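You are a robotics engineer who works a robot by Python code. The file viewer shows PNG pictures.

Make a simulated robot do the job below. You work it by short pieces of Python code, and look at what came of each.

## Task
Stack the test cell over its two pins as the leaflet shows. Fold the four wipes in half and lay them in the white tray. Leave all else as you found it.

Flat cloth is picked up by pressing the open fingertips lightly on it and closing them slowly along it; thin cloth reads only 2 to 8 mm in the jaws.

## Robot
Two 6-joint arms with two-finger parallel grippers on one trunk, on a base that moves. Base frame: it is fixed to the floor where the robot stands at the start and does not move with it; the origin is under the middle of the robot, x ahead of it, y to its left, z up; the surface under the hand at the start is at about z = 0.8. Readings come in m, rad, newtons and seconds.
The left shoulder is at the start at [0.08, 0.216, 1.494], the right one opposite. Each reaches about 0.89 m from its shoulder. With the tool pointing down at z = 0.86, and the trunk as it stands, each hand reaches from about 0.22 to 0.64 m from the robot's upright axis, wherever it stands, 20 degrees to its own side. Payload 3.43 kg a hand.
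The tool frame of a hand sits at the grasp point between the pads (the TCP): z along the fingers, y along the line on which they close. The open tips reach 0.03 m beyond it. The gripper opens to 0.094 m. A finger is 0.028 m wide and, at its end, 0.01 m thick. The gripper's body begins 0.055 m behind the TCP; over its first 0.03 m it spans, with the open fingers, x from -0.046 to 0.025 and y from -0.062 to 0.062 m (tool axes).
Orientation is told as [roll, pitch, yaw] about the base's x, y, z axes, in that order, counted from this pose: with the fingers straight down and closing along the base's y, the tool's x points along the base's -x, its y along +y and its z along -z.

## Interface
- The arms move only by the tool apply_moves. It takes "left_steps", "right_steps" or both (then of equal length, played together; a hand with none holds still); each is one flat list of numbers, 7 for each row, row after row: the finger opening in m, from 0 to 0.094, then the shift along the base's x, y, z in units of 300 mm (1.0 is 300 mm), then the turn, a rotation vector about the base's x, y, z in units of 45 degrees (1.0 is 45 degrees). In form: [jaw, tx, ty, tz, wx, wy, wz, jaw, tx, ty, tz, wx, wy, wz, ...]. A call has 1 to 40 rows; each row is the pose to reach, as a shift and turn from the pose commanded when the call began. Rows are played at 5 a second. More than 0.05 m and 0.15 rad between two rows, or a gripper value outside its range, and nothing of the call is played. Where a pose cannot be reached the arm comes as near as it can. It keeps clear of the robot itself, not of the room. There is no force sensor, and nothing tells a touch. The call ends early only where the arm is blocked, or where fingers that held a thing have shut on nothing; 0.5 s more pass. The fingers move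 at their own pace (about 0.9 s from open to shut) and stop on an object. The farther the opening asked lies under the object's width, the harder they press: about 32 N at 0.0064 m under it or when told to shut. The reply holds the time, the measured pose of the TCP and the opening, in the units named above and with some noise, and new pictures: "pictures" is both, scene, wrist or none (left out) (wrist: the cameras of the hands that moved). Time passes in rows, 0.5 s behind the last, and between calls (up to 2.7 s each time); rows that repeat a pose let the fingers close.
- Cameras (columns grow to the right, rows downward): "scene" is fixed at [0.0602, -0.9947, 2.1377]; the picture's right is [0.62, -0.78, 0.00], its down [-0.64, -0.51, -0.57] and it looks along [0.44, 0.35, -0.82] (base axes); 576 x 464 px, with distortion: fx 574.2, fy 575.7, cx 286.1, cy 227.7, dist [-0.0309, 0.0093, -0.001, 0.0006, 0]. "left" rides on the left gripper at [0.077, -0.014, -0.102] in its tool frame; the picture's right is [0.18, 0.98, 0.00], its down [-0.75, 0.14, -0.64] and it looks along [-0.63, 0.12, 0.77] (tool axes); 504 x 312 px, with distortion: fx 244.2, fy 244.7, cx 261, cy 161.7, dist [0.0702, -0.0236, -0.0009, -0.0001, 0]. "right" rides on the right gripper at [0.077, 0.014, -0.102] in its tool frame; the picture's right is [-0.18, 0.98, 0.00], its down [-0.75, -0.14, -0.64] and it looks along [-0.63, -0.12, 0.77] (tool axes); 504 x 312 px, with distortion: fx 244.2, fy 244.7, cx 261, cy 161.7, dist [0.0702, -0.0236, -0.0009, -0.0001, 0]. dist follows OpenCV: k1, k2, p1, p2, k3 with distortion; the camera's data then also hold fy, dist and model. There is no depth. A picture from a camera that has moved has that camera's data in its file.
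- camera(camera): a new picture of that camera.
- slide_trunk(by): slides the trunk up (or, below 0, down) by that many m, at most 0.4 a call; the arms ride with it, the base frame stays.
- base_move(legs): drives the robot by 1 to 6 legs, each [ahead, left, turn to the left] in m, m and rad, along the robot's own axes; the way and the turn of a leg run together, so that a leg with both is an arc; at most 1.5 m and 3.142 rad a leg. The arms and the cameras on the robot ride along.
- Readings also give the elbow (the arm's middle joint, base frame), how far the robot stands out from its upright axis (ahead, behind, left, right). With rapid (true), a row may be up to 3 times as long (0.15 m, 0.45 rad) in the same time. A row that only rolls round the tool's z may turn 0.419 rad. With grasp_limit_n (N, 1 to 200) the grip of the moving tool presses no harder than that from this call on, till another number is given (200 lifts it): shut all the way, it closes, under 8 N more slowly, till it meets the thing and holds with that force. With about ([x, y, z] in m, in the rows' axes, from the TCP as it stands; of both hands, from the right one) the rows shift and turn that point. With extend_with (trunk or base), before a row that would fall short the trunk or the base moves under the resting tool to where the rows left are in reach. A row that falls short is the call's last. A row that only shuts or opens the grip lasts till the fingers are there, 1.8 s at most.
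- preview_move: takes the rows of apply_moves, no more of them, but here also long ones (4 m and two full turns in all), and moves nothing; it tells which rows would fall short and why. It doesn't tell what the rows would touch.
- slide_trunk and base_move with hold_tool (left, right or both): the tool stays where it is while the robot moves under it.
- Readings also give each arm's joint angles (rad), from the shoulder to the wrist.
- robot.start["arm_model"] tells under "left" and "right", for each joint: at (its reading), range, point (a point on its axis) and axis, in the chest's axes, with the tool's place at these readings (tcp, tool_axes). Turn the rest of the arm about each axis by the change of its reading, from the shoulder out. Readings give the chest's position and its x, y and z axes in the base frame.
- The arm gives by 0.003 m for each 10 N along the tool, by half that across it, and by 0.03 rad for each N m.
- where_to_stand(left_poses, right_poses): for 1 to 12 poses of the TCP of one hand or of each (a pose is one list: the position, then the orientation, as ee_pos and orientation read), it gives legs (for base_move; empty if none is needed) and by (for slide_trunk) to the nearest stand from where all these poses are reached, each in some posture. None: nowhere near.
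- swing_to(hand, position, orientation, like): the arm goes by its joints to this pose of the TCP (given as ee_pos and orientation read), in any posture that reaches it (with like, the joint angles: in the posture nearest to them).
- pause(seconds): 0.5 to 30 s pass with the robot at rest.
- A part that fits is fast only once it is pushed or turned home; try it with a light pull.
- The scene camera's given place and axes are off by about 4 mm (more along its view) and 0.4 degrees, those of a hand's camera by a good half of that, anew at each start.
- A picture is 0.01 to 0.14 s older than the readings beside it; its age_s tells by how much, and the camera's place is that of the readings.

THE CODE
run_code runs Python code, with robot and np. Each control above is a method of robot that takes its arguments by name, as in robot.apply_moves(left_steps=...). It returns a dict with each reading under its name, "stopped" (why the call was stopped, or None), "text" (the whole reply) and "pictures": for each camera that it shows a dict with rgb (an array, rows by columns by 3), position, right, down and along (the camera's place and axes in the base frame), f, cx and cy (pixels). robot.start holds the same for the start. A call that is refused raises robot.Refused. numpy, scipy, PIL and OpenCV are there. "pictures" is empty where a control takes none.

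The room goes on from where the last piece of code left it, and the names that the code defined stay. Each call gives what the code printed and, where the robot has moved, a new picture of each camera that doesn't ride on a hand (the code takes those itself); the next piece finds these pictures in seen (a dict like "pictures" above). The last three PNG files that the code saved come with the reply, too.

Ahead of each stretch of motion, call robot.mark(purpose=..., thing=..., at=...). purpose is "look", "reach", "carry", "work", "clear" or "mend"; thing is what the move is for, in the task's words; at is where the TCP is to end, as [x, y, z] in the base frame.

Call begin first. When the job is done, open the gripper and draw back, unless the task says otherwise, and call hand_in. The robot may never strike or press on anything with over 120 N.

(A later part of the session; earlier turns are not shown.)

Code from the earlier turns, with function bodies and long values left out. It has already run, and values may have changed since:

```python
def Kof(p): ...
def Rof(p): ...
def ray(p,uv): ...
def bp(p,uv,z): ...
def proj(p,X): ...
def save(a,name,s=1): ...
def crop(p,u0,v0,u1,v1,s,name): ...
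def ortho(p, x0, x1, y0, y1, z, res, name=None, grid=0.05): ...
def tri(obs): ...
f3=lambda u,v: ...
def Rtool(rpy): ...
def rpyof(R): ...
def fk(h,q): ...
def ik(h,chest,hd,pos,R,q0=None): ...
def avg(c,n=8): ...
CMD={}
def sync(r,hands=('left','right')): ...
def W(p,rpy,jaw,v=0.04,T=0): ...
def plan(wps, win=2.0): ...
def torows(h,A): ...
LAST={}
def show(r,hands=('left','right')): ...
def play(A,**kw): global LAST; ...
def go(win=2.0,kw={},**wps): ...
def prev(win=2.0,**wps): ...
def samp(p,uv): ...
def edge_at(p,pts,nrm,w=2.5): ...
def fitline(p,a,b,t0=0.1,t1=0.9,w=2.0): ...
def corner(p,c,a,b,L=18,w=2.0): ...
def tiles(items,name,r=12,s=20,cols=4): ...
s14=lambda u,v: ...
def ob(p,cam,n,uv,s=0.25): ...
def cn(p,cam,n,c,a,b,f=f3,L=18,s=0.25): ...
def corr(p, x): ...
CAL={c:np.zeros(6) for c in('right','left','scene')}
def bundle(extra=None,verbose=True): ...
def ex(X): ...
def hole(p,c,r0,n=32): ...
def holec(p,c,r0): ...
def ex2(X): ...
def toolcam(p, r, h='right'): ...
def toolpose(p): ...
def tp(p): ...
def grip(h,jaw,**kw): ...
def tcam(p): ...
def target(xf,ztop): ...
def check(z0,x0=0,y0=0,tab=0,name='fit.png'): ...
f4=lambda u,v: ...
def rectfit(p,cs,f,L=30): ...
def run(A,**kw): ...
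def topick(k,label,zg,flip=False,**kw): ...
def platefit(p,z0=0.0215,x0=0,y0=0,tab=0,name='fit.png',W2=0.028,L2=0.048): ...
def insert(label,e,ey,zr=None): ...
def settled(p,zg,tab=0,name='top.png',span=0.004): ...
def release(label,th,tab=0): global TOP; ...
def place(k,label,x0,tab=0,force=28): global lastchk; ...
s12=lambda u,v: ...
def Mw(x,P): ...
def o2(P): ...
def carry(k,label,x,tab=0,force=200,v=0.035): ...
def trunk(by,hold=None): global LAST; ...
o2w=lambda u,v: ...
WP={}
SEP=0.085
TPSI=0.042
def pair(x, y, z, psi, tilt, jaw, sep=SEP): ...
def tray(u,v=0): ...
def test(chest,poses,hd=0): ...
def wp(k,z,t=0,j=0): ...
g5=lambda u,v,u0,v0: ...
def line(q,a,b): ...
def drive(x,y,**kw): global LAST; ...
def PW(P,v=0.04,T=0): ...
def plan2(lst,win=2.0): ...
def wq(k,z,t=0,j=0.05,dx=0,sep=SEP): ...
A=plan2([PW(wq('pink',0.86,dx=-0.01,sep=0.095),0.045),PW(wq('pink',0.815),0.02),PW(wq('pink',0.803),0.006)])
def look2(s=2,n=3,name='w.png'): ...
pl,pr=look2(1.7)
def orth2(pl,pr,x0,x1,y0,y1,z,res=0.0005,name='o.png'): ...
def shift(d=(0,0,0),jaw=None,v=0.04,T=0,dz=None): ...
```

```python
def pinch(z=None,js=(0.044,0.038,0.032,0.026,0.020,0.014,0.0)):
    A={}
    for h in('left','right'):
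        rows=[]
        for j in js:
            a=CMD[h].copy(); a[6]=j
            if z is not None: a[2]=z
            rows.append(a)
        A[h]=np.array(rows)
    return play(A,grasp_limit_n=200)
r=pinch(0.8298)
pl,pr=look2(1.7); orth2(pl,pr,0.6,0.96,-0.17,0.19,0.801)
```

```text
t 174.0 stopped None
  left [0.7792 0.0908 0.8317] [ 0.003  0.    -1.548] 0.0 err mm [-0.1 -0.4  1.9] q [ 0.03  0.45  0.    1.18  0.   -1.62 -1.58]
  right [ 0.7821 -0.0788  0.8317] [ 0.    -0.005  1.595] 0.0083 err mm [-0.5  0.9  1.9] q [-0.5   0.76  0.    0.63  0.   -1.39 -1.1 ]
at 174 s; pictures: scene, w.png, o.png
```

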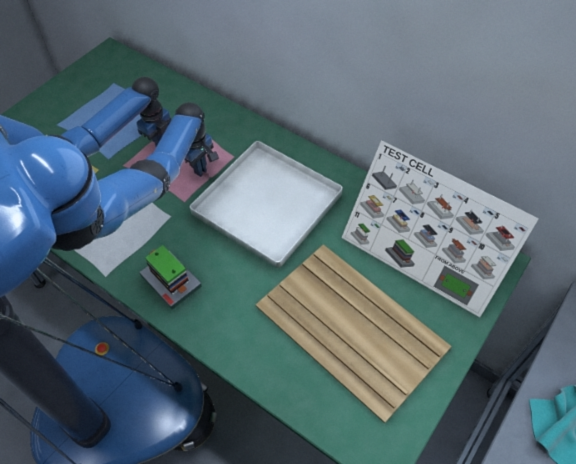

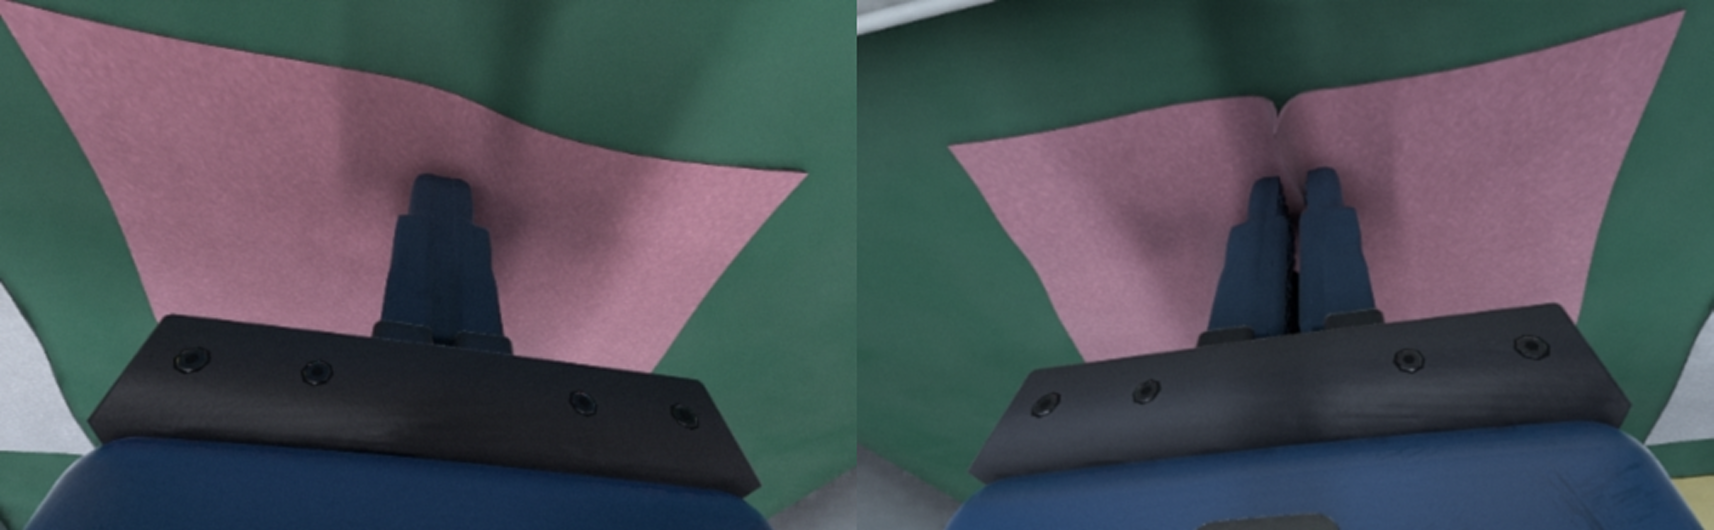

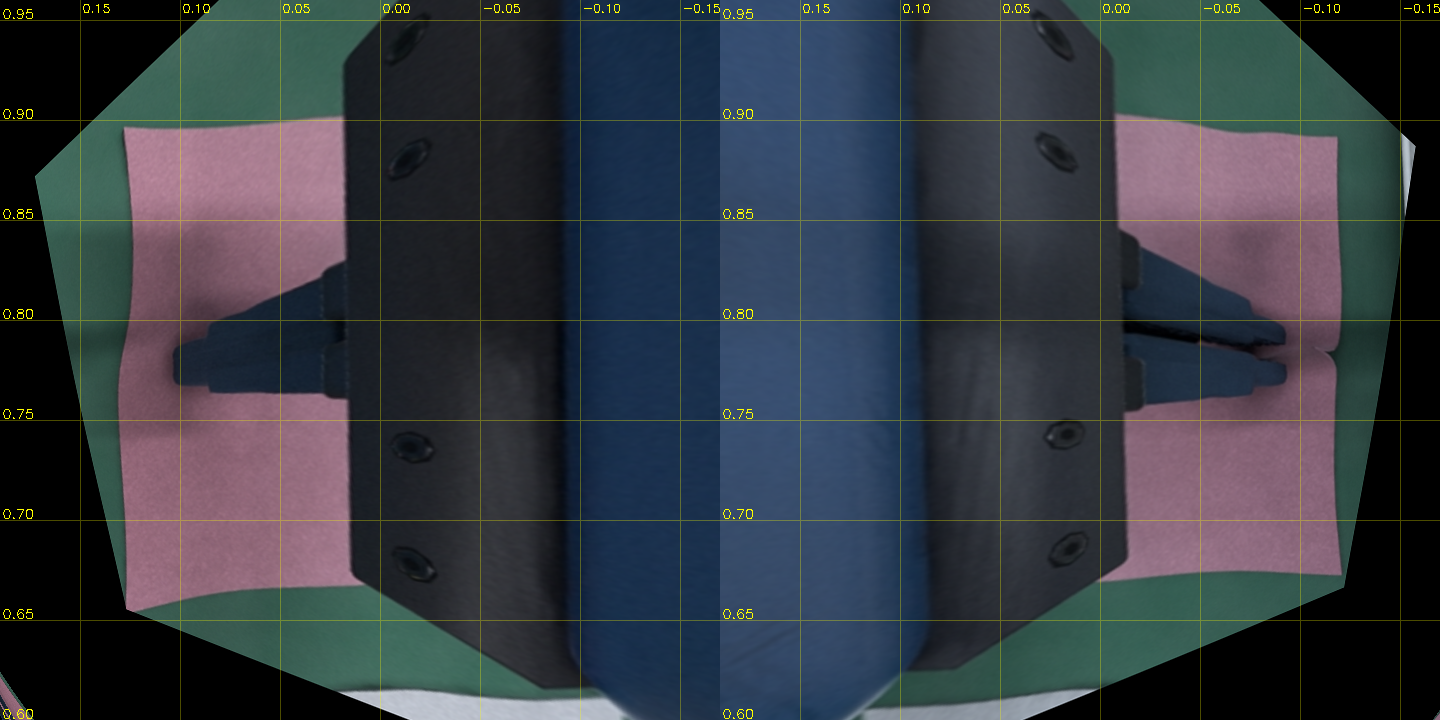

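```python
def repinch(h,op=0.054,z=0.830,dx=0,dy=0,step=0.005):
    c=CMD[h].copy(); rows=[]
    def row(zz,j,f=1): a=c.copy(); a[2]=zz; a[6]=j; a[0]+=dx*f; a[1]+=dy*f; rows.append(a)
    row(0.838,0.0,0); row(0.846,op,0.3); row(0.850,op,0.6); row(0.848,op); row(0.843,op); row(0.837,op); row(0.833,op); row(z,op); row(z-0.0003,op)
    for i,j in enumerate(list(np.arange(op-step,0.012,-step))+[0.0]): row(z-0.0003*(i%2),j)
    row(z,0.0); rows.append(rows[-1].copy())
    return play({h:np.array(rows)})
robot.mark(purpose='mend',thing='pink wipe',at=[0.779,0.091,0.830])
r=repinch('left'); print(r['right_opening'])
pl,pr=look2(1.7); orth2(pl,pr,0.6,0.96,-0.17,0.19,0.801)
```

```text
t 183.9 stopped None
  left [0.7782 0.0908 0.8318] [-0.004 -0.002 -1.546] 0.0052 err mm [-1.1 -0.4  1.8] q [ 0.03  0.45  0.    1.18  0.   -1.63 -1.58]
0.0078
at 184 s; pictures: scene, w.png, o.png
```

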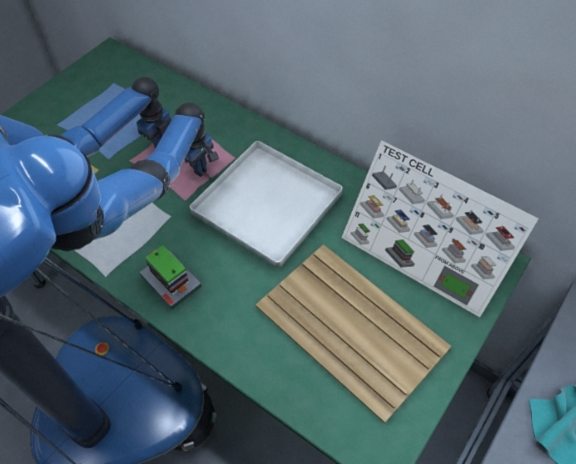

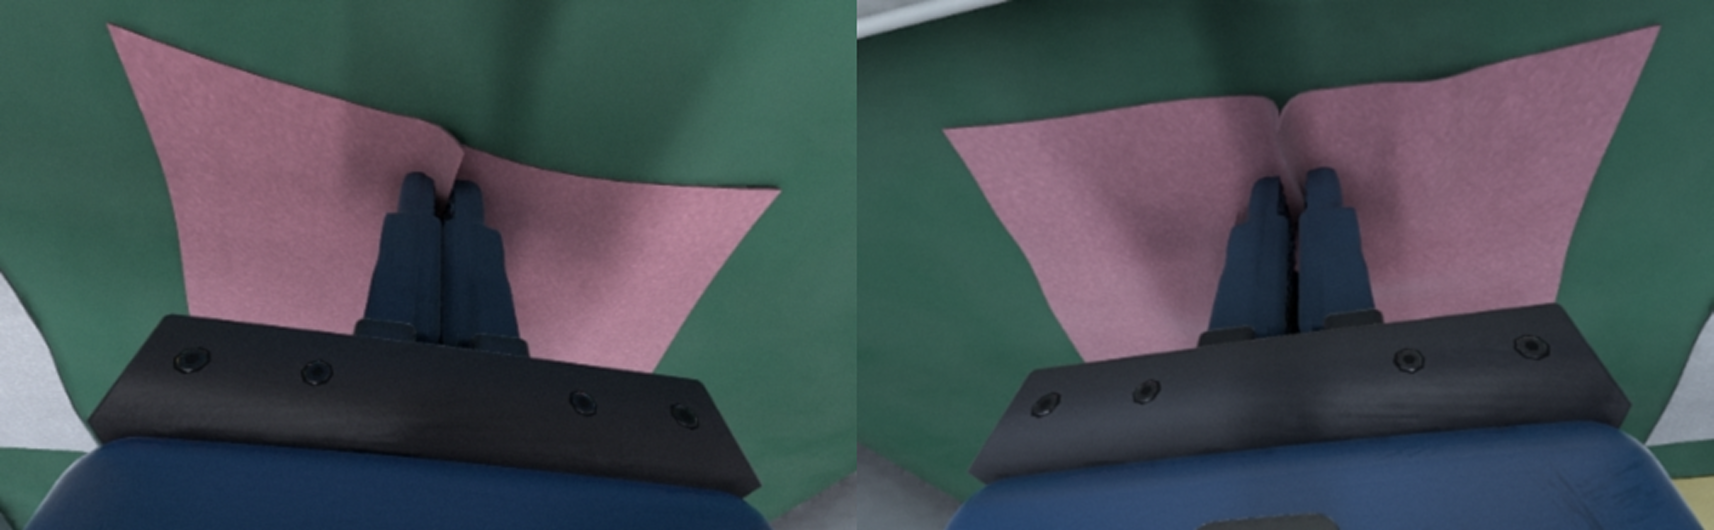

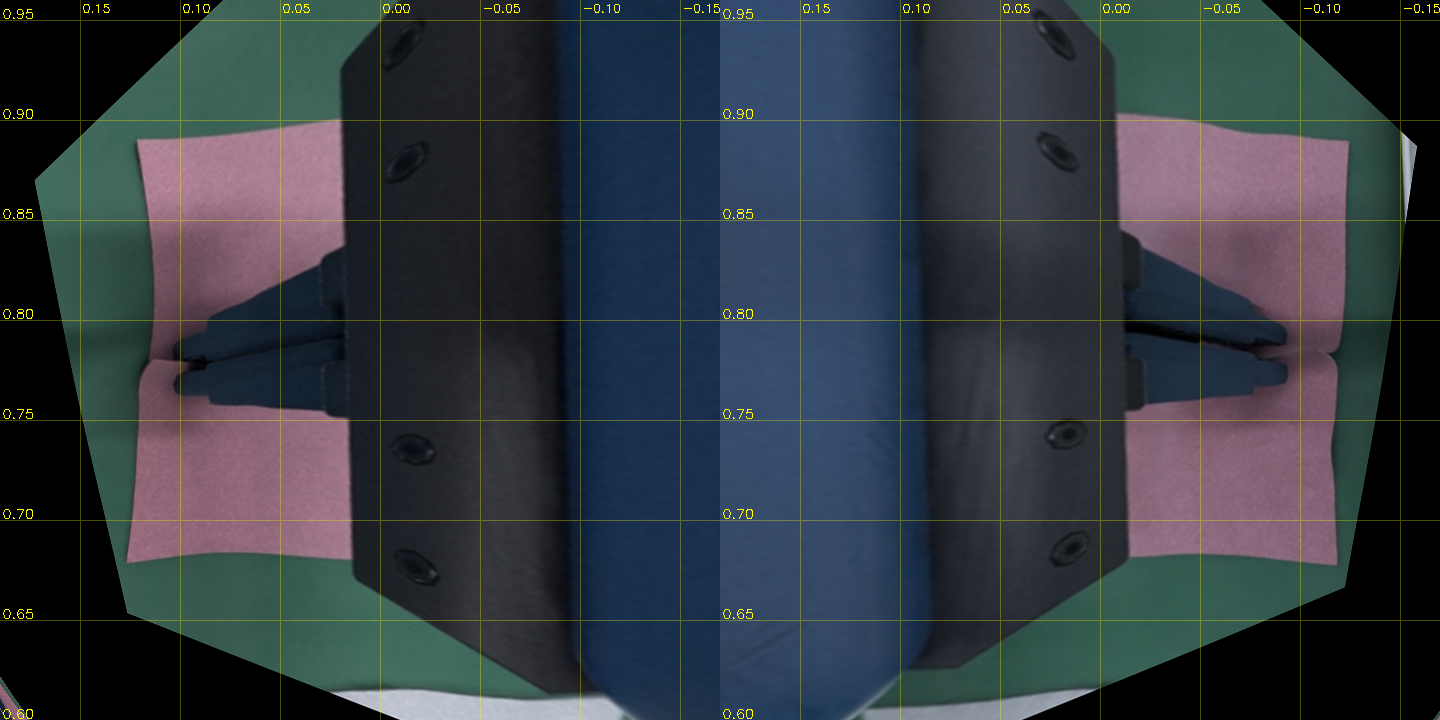

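```python
TIP=0.0317
def mid():
    a=[CMD[h][:3]+TIP*Rtool(CMD[h][3:6])[:,2] for h in('left','right')]
    d=a[0]-a[1]; return (a[0]+a[1])/2, np.arctan2(d[1],d[0])-np.pi/2, np.linalg.norm(d)/2
m,ps,sp=mid(); print(m,ps,sp)
robot.mark(purpose='work',thing='fold pink wipe',at=[0.79,-0.085,0.995])
A=plan2([PW(pair(m[0],m[1],0.83,ps,0,0,sp),0.012),PW(pair(m[0]+0.01,m[1],0.965,ps,0.32,0,sp),0.022)])
r=run(A)
pl,pr=look2(1.7)
S=avg('scene',3); crop(S,100,40,360,280,5,'s.png')
```

```text
[0.781  0.0057 0.7982] 0.01986436576299999 0.08549756249174587
t 186.5 stopped None
  left [0.7788 0.0907 0.9951] [ 0.323 -0.002 -1.552] 0.0023 err mm [-0.5 -0.3  0. ] q [ 0.04  0.36  0.    1.82  0.01 -1.85 -1.58]
  right [ 0.783  -0.0795  0.9952] [-0.318 -0.002  1.595] 0.0021 err mm [0.3 0.5 0.1] q [-0.55  0.57  0.    1.47 -0.16 -1.76 -1.09]
at 189 s; pictures: scene, w.png, s.png
```

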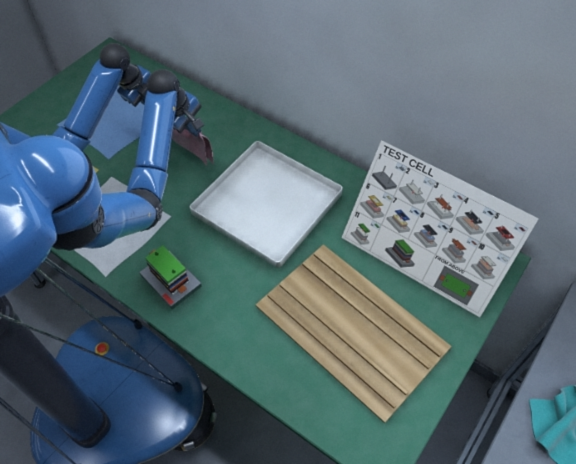

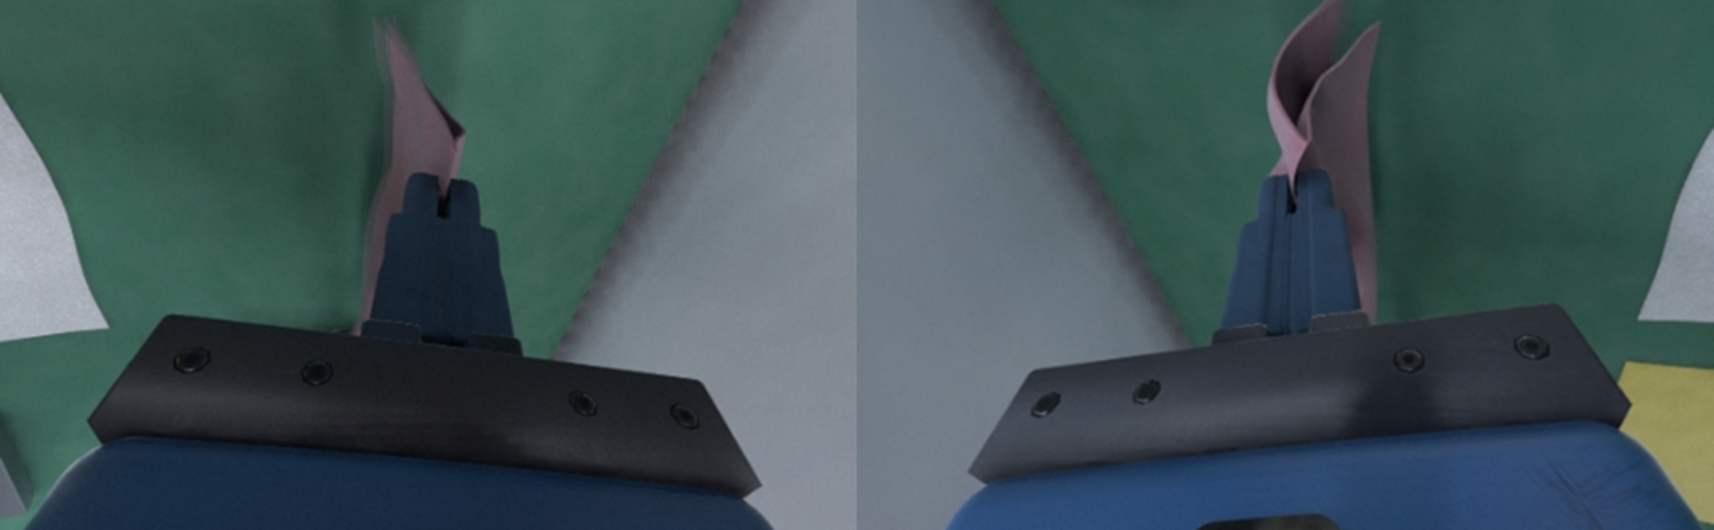

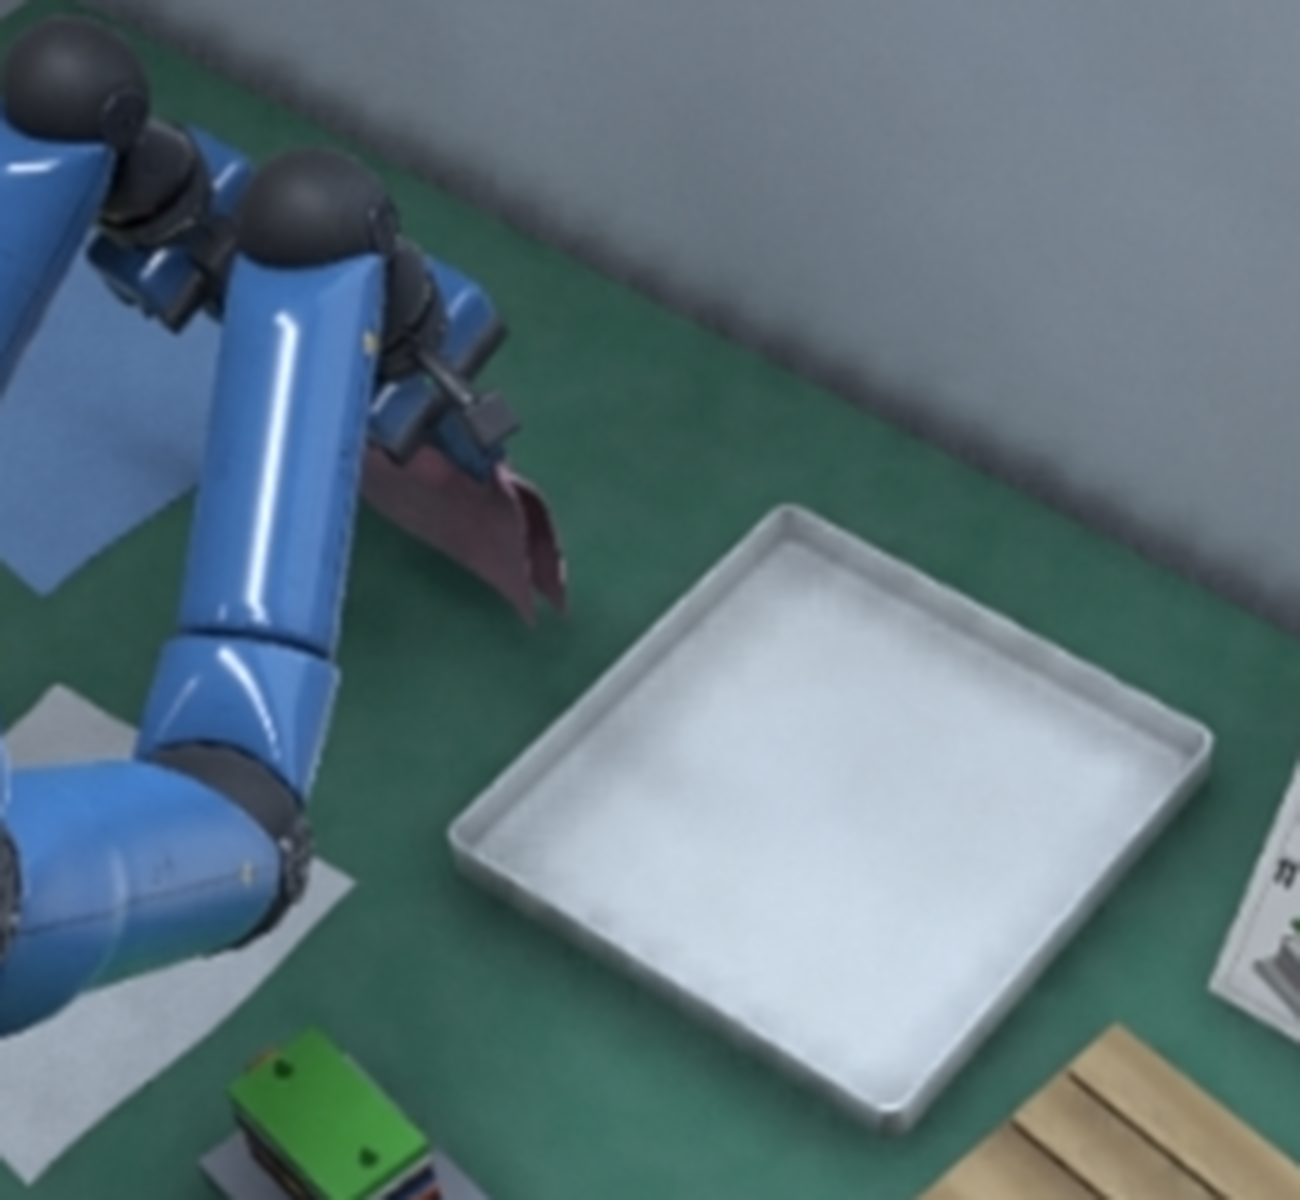

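```python
qs=corr(S,CAL['scene']); qr=corr(pr,CAL['right'])
print(tri([(qs,g5(533,622,100,40)),(qr,((1380-857)/1.7,21/1.7))]))
print(tri([(qs,g5(566,615,100,40)),(qr,((1341-857)/1.7,-5/1.7))]))
print(tri([(qs,g5(503,466,100,40)),(qr,((1308-857)/1.7,145/1.7))]))
print(mid())
```

```text
(array([ 0.7823, -0.1146,  0.8613]), [array([-0.29,  0.06]), array([-0.9 , -0.66])])
(array([ 0.7994, -0.1261,  0.8606]), [array([-0.01,  0.  ]), array([-0.02, -0.01])])
(array([ 0.7745, -0.1198,  1.0002]), [array([-0.79,  0.16]), array([-4.69, -3.1 ])])
(array([0.791 , 0.0057, 0.965 ]), np.float64(0.019864365763000658), np.float64(0.08549756249174585))
at 189 s; pictures: none, as the robot has not moved
```

```python
def tq(u,z,t,j=0,sp_=None,v=0): return pair(*tray(u,v),z,TPSI,t,j,sp if sp_ is None else sp_)
tl=np.radians(32)
robot.mark(purpose='carry',thing='pink wipe',at=tq(0.024,0.817,tl)['right'][:3].tolist())
A=plan2([PW(pair(0.88,-0.20,0.968,0.035,0.48,0,sp),0.028),PW(tq(0.135,0.958,tl),0.025),PW(tq(0.138,0.935,tl),0.008),PW(tq(0.131,0.913,tl),0.010),PW(tq(0.075,0.858,tl),0.013),PW(tq(0.024,0.817,tl),0.013)],win=2.5)
print(len(A['left']))
r=run(A)
pl,pr=look2(1.7,1)
S=avg('scene',1); crop(S,170,110,370,280,7,'s.png')
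```

```text
33
t 195.7 stopped None
  left [ 0.8204 -0.2308  0.8441] [ 0.56   0.002 -1.534] 0.0023 err mm [-0.2 -0.5  0.2] q [-0.61  0.56  0.    0.93 -0.38 -1.06 -0.81]
  right [ 0.8283 -0.4009  0.8439] [-0.56  -0.002  1.618] 0.0021 err mm [0.5 0.2 0. ] q [ 0.11  0.27  0.    1.39  0.09 -1.11 -1.74]
at 196 s; pictures: scene, w.png, s.png
```

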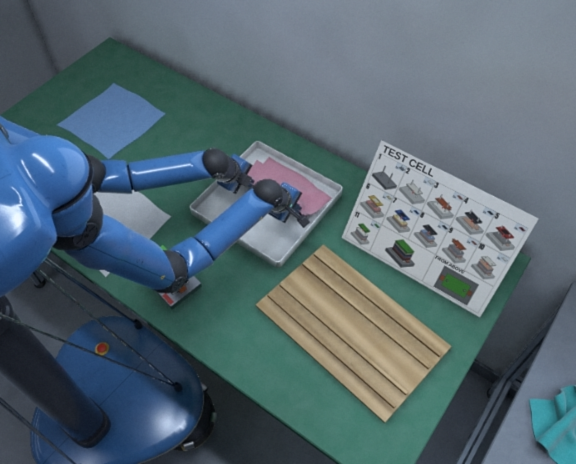

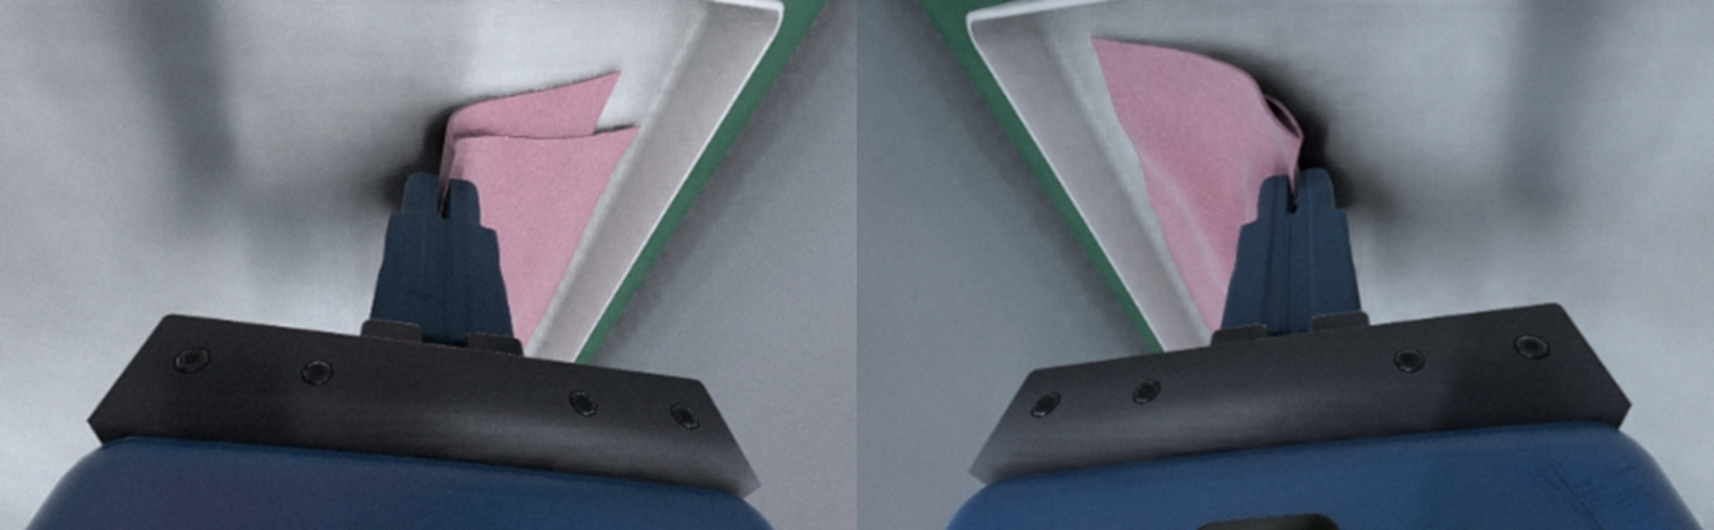

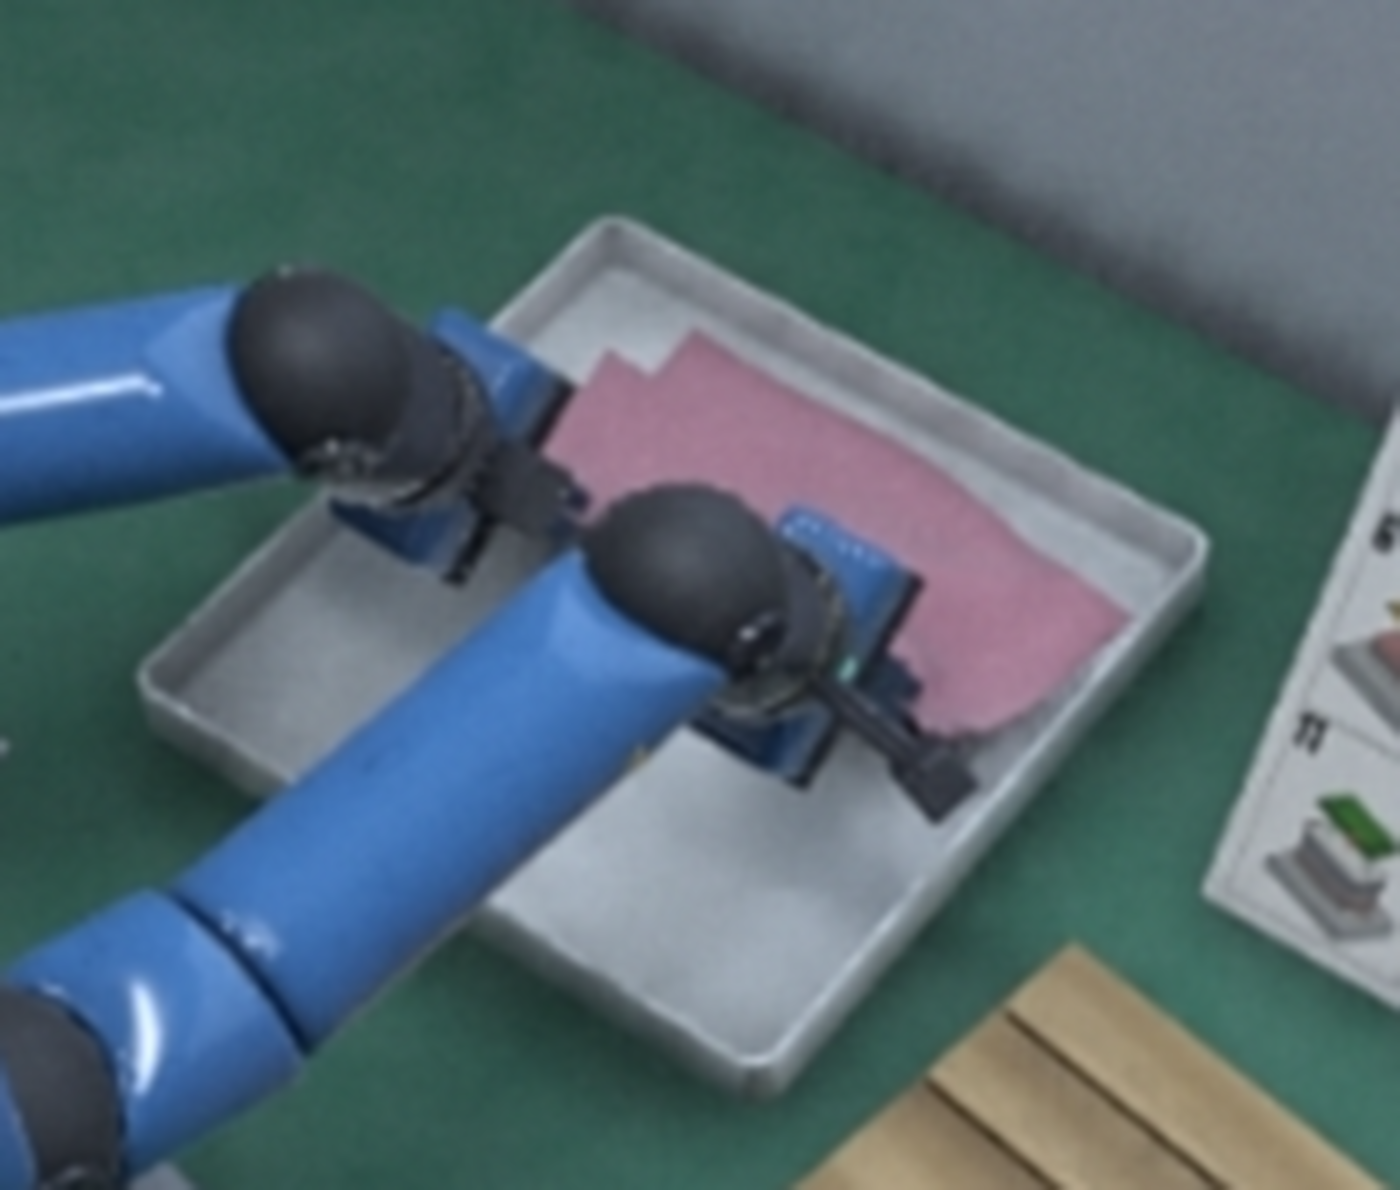

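```python
orth2(pl,pr,0.76,1.0,-0.50,-0.13,0.806)
ortho(corr(S,CAL['scene']),0.64,1.0,-0.50,-0.13,0.806,0.0004,'o2.png',0.02)
ql=corr(pl,CAL['left'])
print(bp(ql,[(619/1.7,70/1.7),(637/1.7,126/1.7)],0.806))
```

```text
[[ 0.9205 -0.1827  0.806 ]
 [ 0.9537 -0.2062  0.806 ]]
at 196 s; pictures: o.png, o2.png
```

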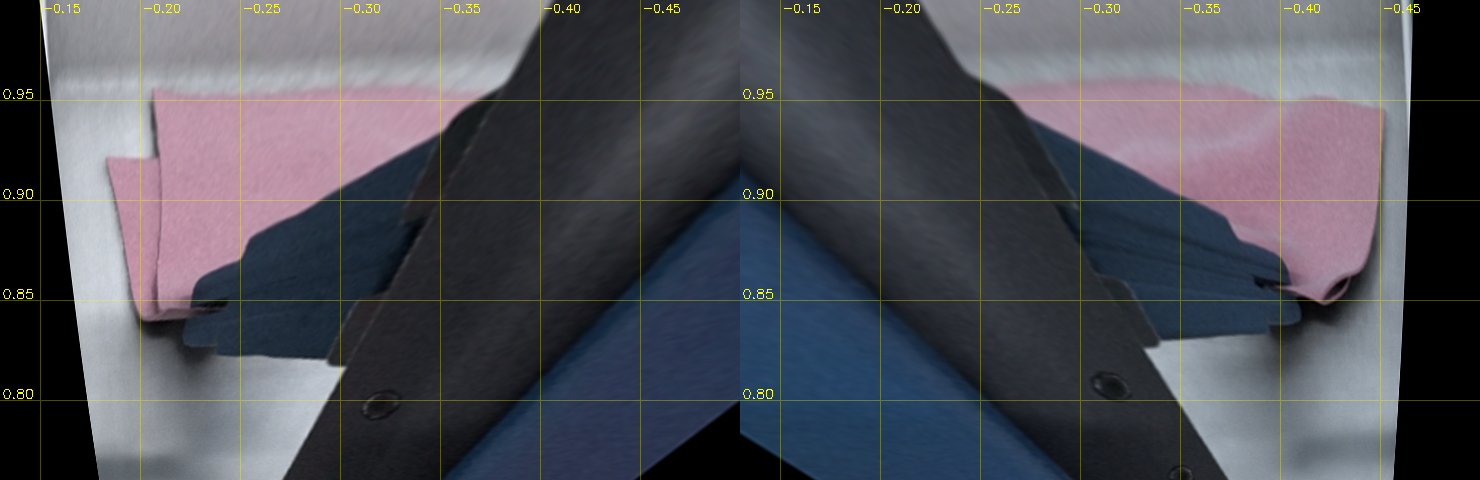

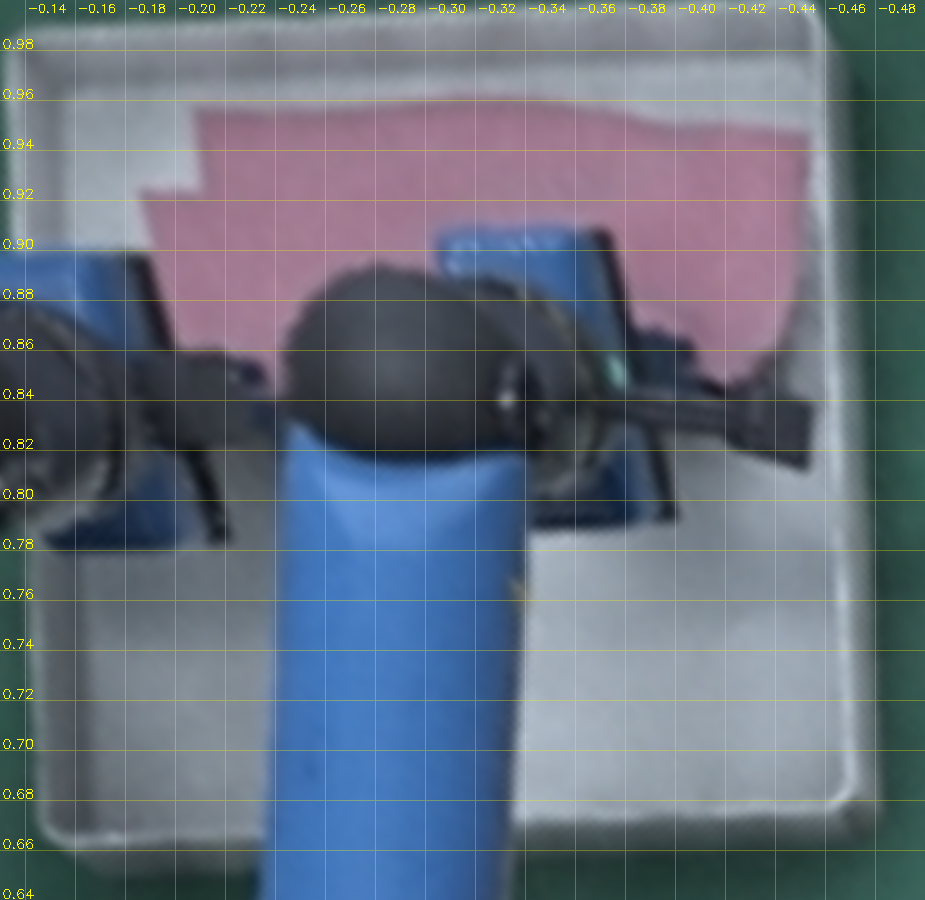

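```python
robot.mark(purpose='mend',thing='pink wipe',at=tq(-0.085,0.815,0)['left'][:3].tolist())
A=plan2([PW(tq(-0.085,0.815,0.0),0.014)],win=2.0)
r=run(A)
pl,pr=look2(1.7,1); orth2(pl,pr,0.64,0.90,-0.50,-0.13,0.806)
```

```text
t 197.8 stopped None
  left [ 0.7279 -0.2344  0.8464] [ 0.     0.    -1.534] 0.0023 err mm [-0.6 -0.3 -0.3] q [-0.59  0.6   0.    0.98  0.   -1.58 -0.94]
  right [ 0.7359 -0.4049  0.8477] [-0.004 -0.007  1.613] 0.0021 err mm [0.2 0.1 1. ] q [ 0.1   0.32  0.    1.43  0.01 -1.74 -1.72]
at 198 s; pictures: scene, w.png, o.png
```

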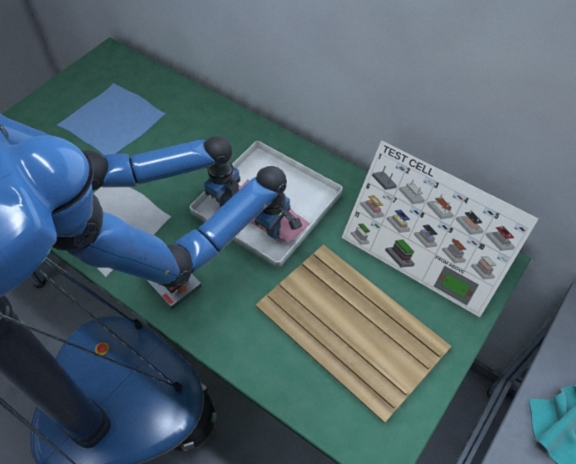

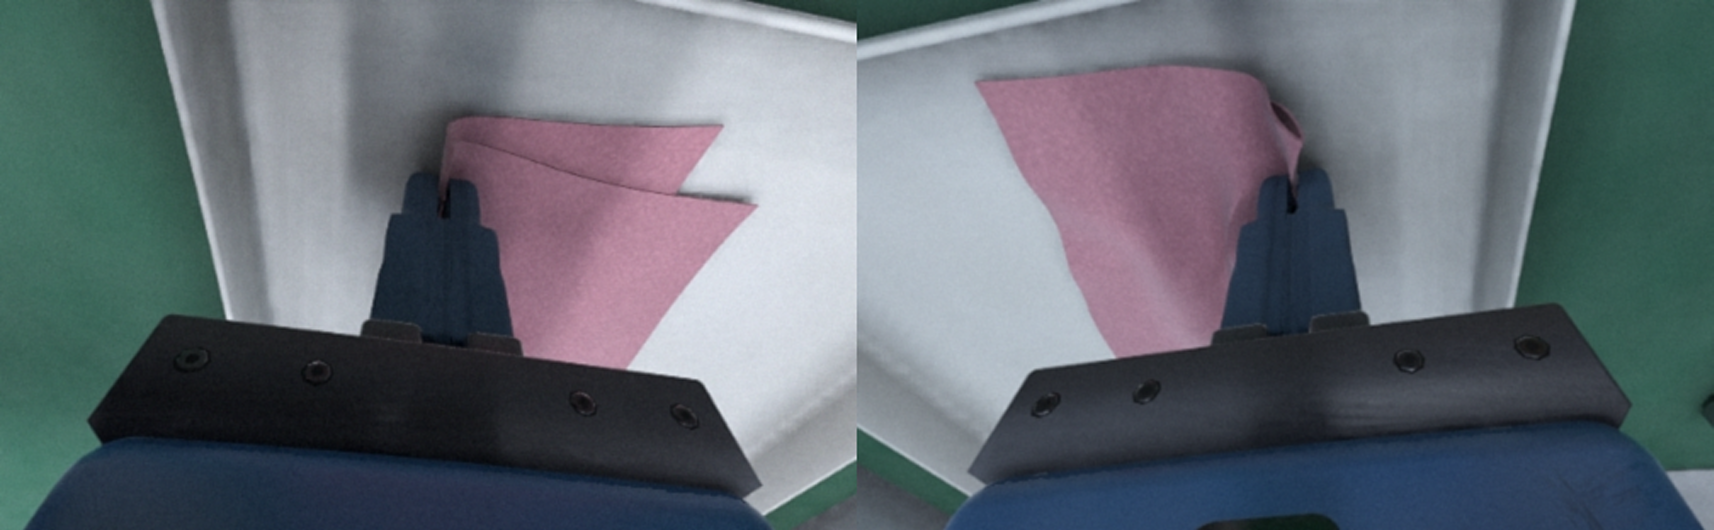

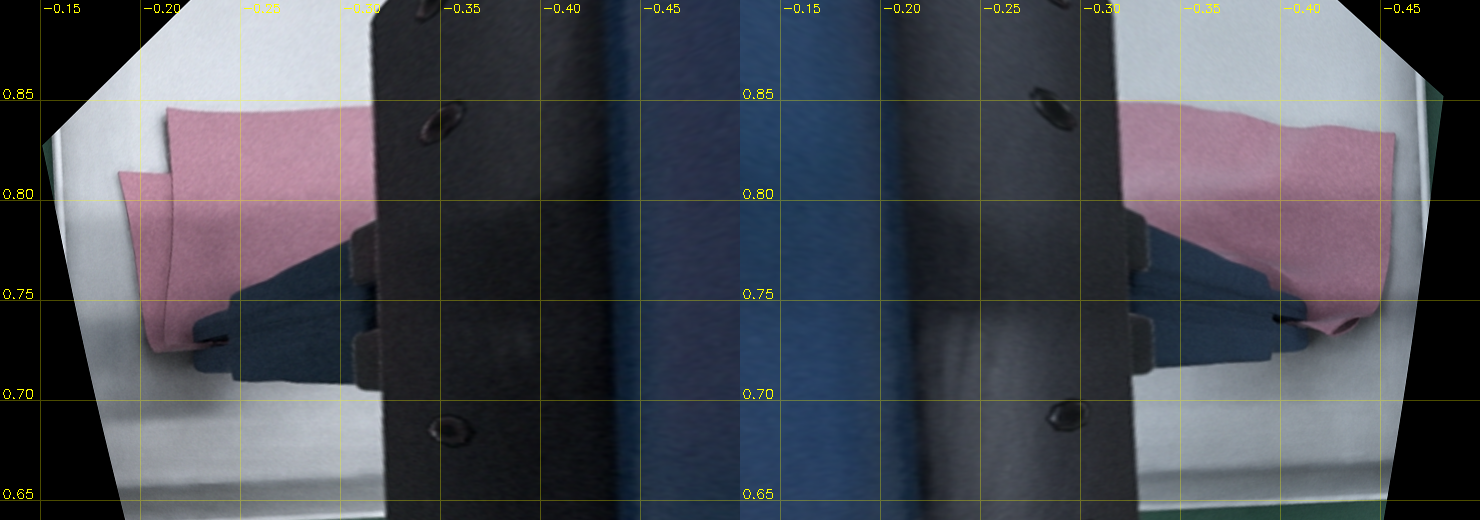

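```python
c=CMD['left'].copy(); ux=np.array([np.cos(TPSI),np.sin(TPSI),0])
def lrow(du,z,j,c=None,h='left'):
    a=(CMD[h] if c is None else c).copy(); a[:3]+=du*ux; a[2]=z; a[6]=j; return a
rows=[lrow(0.004,0.847,0.018),lrow(0.011,0.848,0.036),lrow(0.016,0.848,0.036),lrow(0.016,0.844,0.036),lrow(0.016,0.839,0.036),lrow(0.016,0.8355,0.036),lrow(0.016,0.834,0.036)]
r=play({'left':np.array(rows)})
pl,pr=look2(1.7,1); orth2(pl,pr,0.64,0.90,-0.50,-0.13,0.806)
```

```text
t 199.8 stopped None
  left [ 0.7446 -0.2342  0.8364] [ 0.005  0.    -1.534] 0.0364 err mm [ 0.1 -0.7  2.4] q [-0.58  0.66  0.    0.83 -0.   -1.49 -0.96]
at 200 s; pictures: scene, w.png, o.png
```

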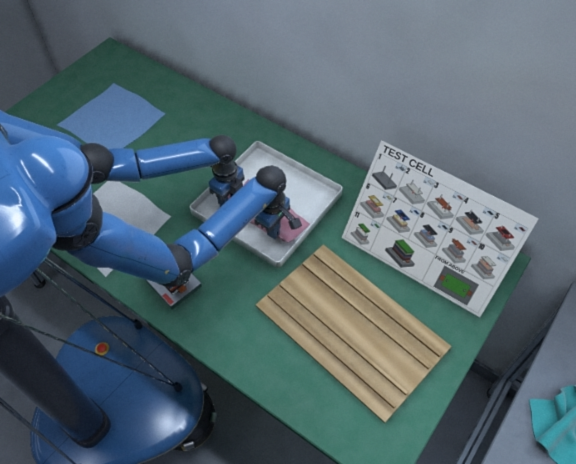

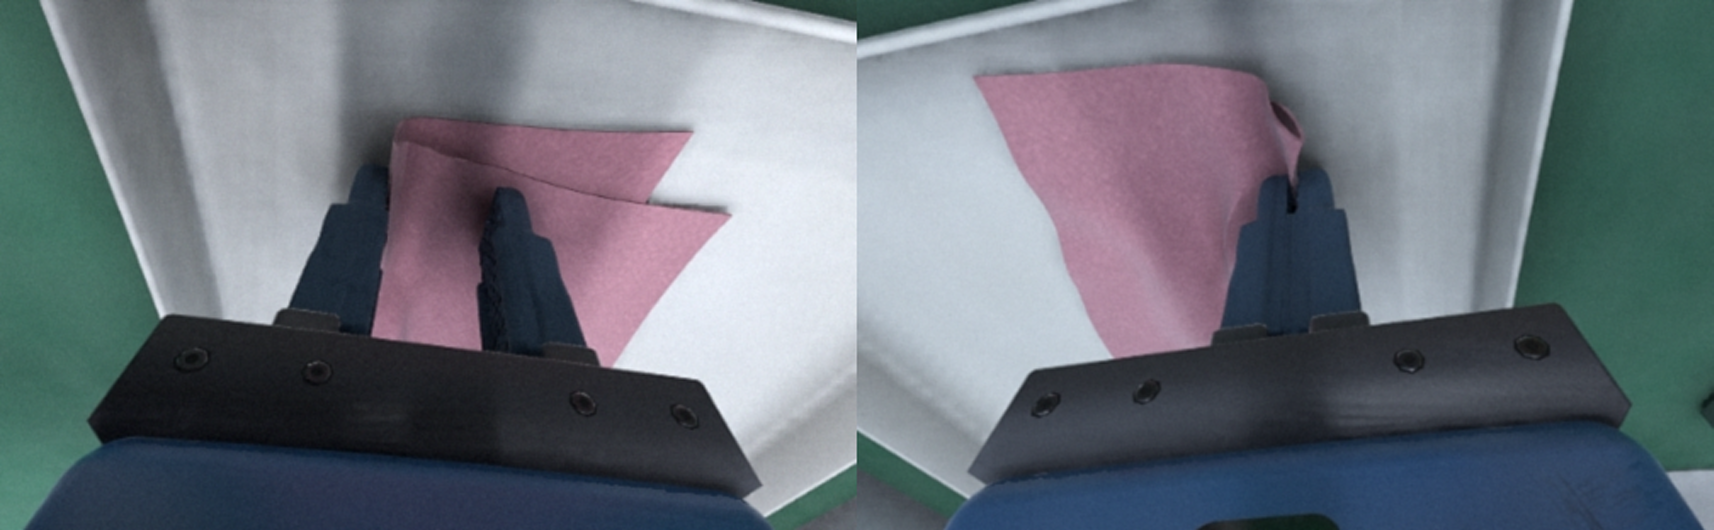

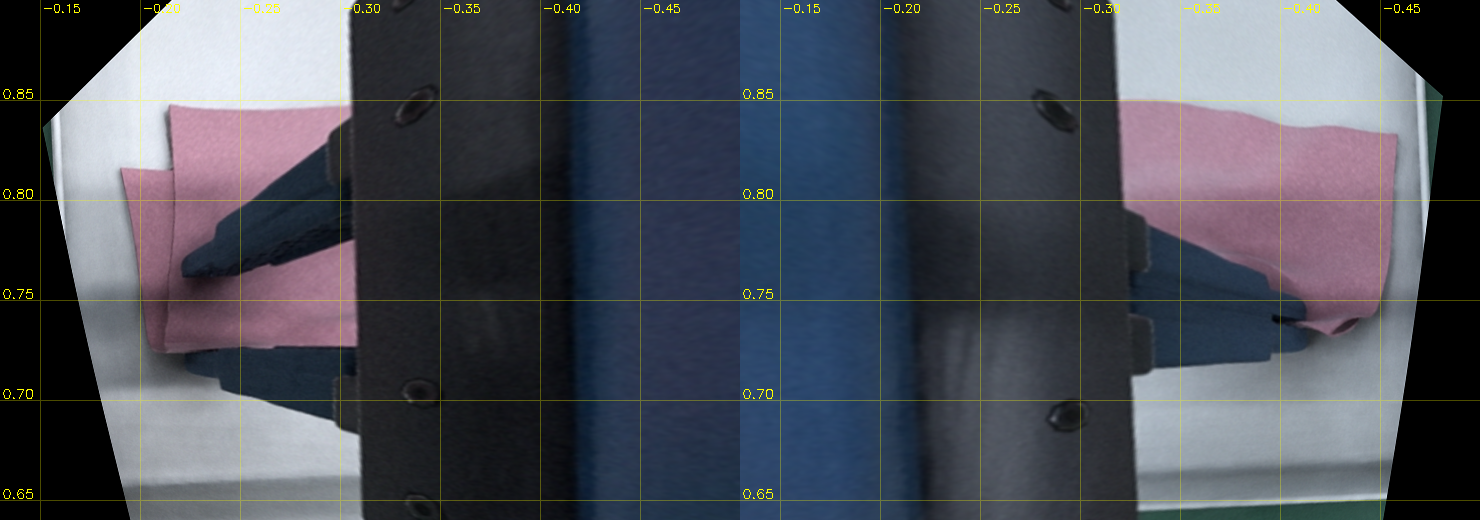

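```python
rows=[lrow(-0.002,0.8355,0.032),lrow(-0.004,0.8355,0.028),lrow(-0.006,0.8355,0.024)]
r=play({'left':np.array(rows)})
pl,pr=look2(1.7,1); orth2(pl,pr,0.64,0.90,-0.50,-0.13,0.806)
```

```text
t 201.0 stopped None
  left [ 0.7384 -0.2345  0.8366] [ 0.004  0.002 -1.534] 0.0242 err mm [-0.1 -0.8  1.1] q [-0.58  0.64  0.    0.88 -0.   -1.51 -0.95]
at 201 s; pictures: scene, w.png, o.png
```

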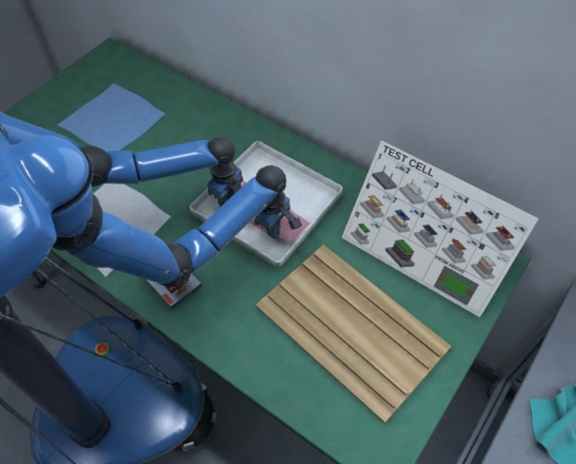

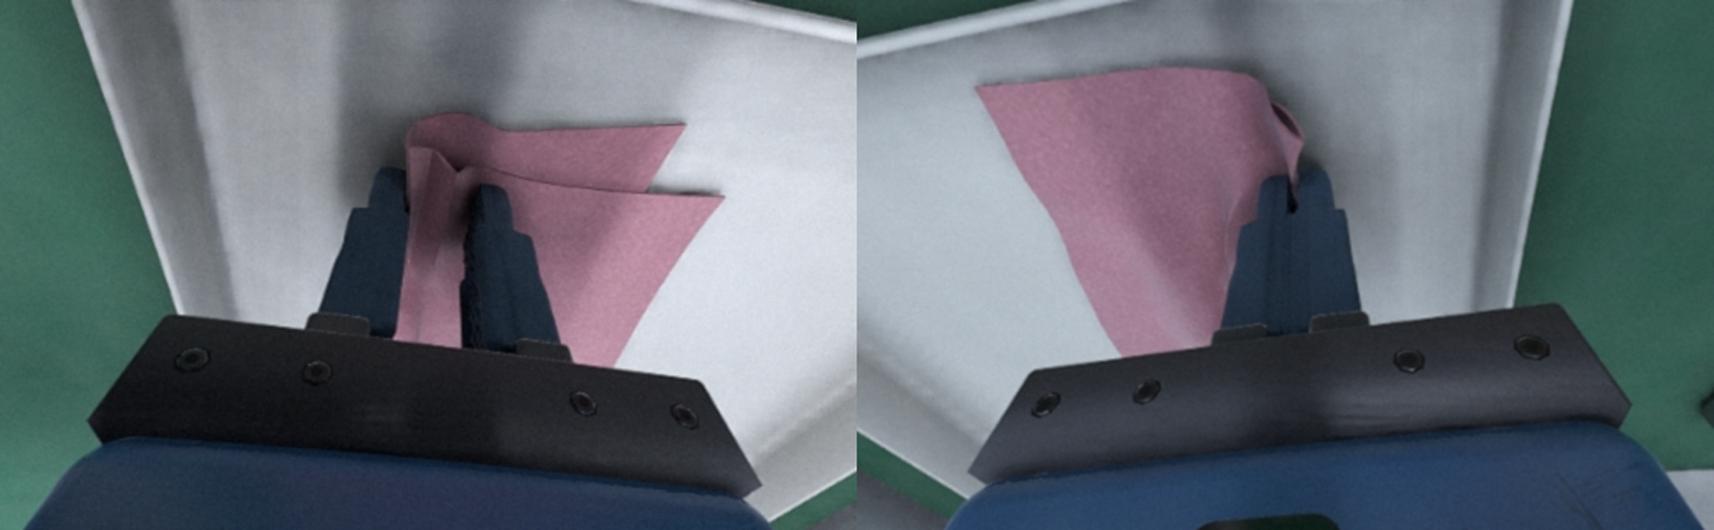

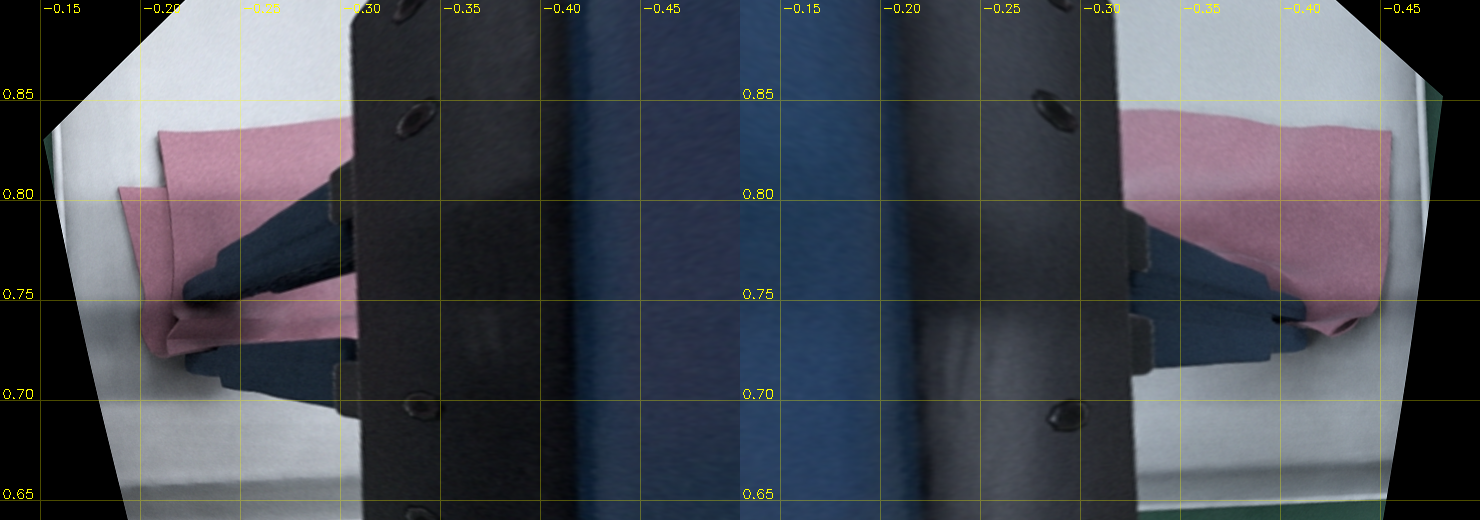

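```python
rows=[lrow(0.002,0.8352,0.028),lrow(0.004,0.8352,0.032),lrow(0.006,0.8352,0.036),lrow(0.008,0.8352,0.040)]
r=play({'left':np.array(rows)})
pl0,_=look2(1.7,1,'w0.png')
rows=[lrow(0,0.8383,0.040),lrow(-0.002,0.8383,0.036),lrow(-0.004,0.8383,0.032),lrow(-0.006,0.8383,0.028)]
r=play({'left':np.array(rows)})
pl,pr=look2(1.7,1); save(np.hstack([ortho(corr(p_,CAL['left']),0.68,0.88,-0.32,-0.15,0.806,0.00025,None,0.01) for p_ in(pl0,pl)]),'o.png')
```

```text
t 202.2 stopped None
  left [ 0.7461 -0.2343  0.8366] [ 0.004  0.    -1.534] 0.0398 err mm [-0.4 -0.9  1.4] q [-0.58  0.67  0.    0.82 -0.   -1.49 -0.96]
t 203.2 stopped None
  left [ 0.7396 -0.2341  0.8379] [ 0.004  0.    -1.534] 0.0257 err mm [-0.9 -0.5 -0.4] q [-0.58  0.64  0.    0.88 -0.   -1.52 -0.95]
at 203 s; pictures: scene, w0.png, w.png, o.png
```

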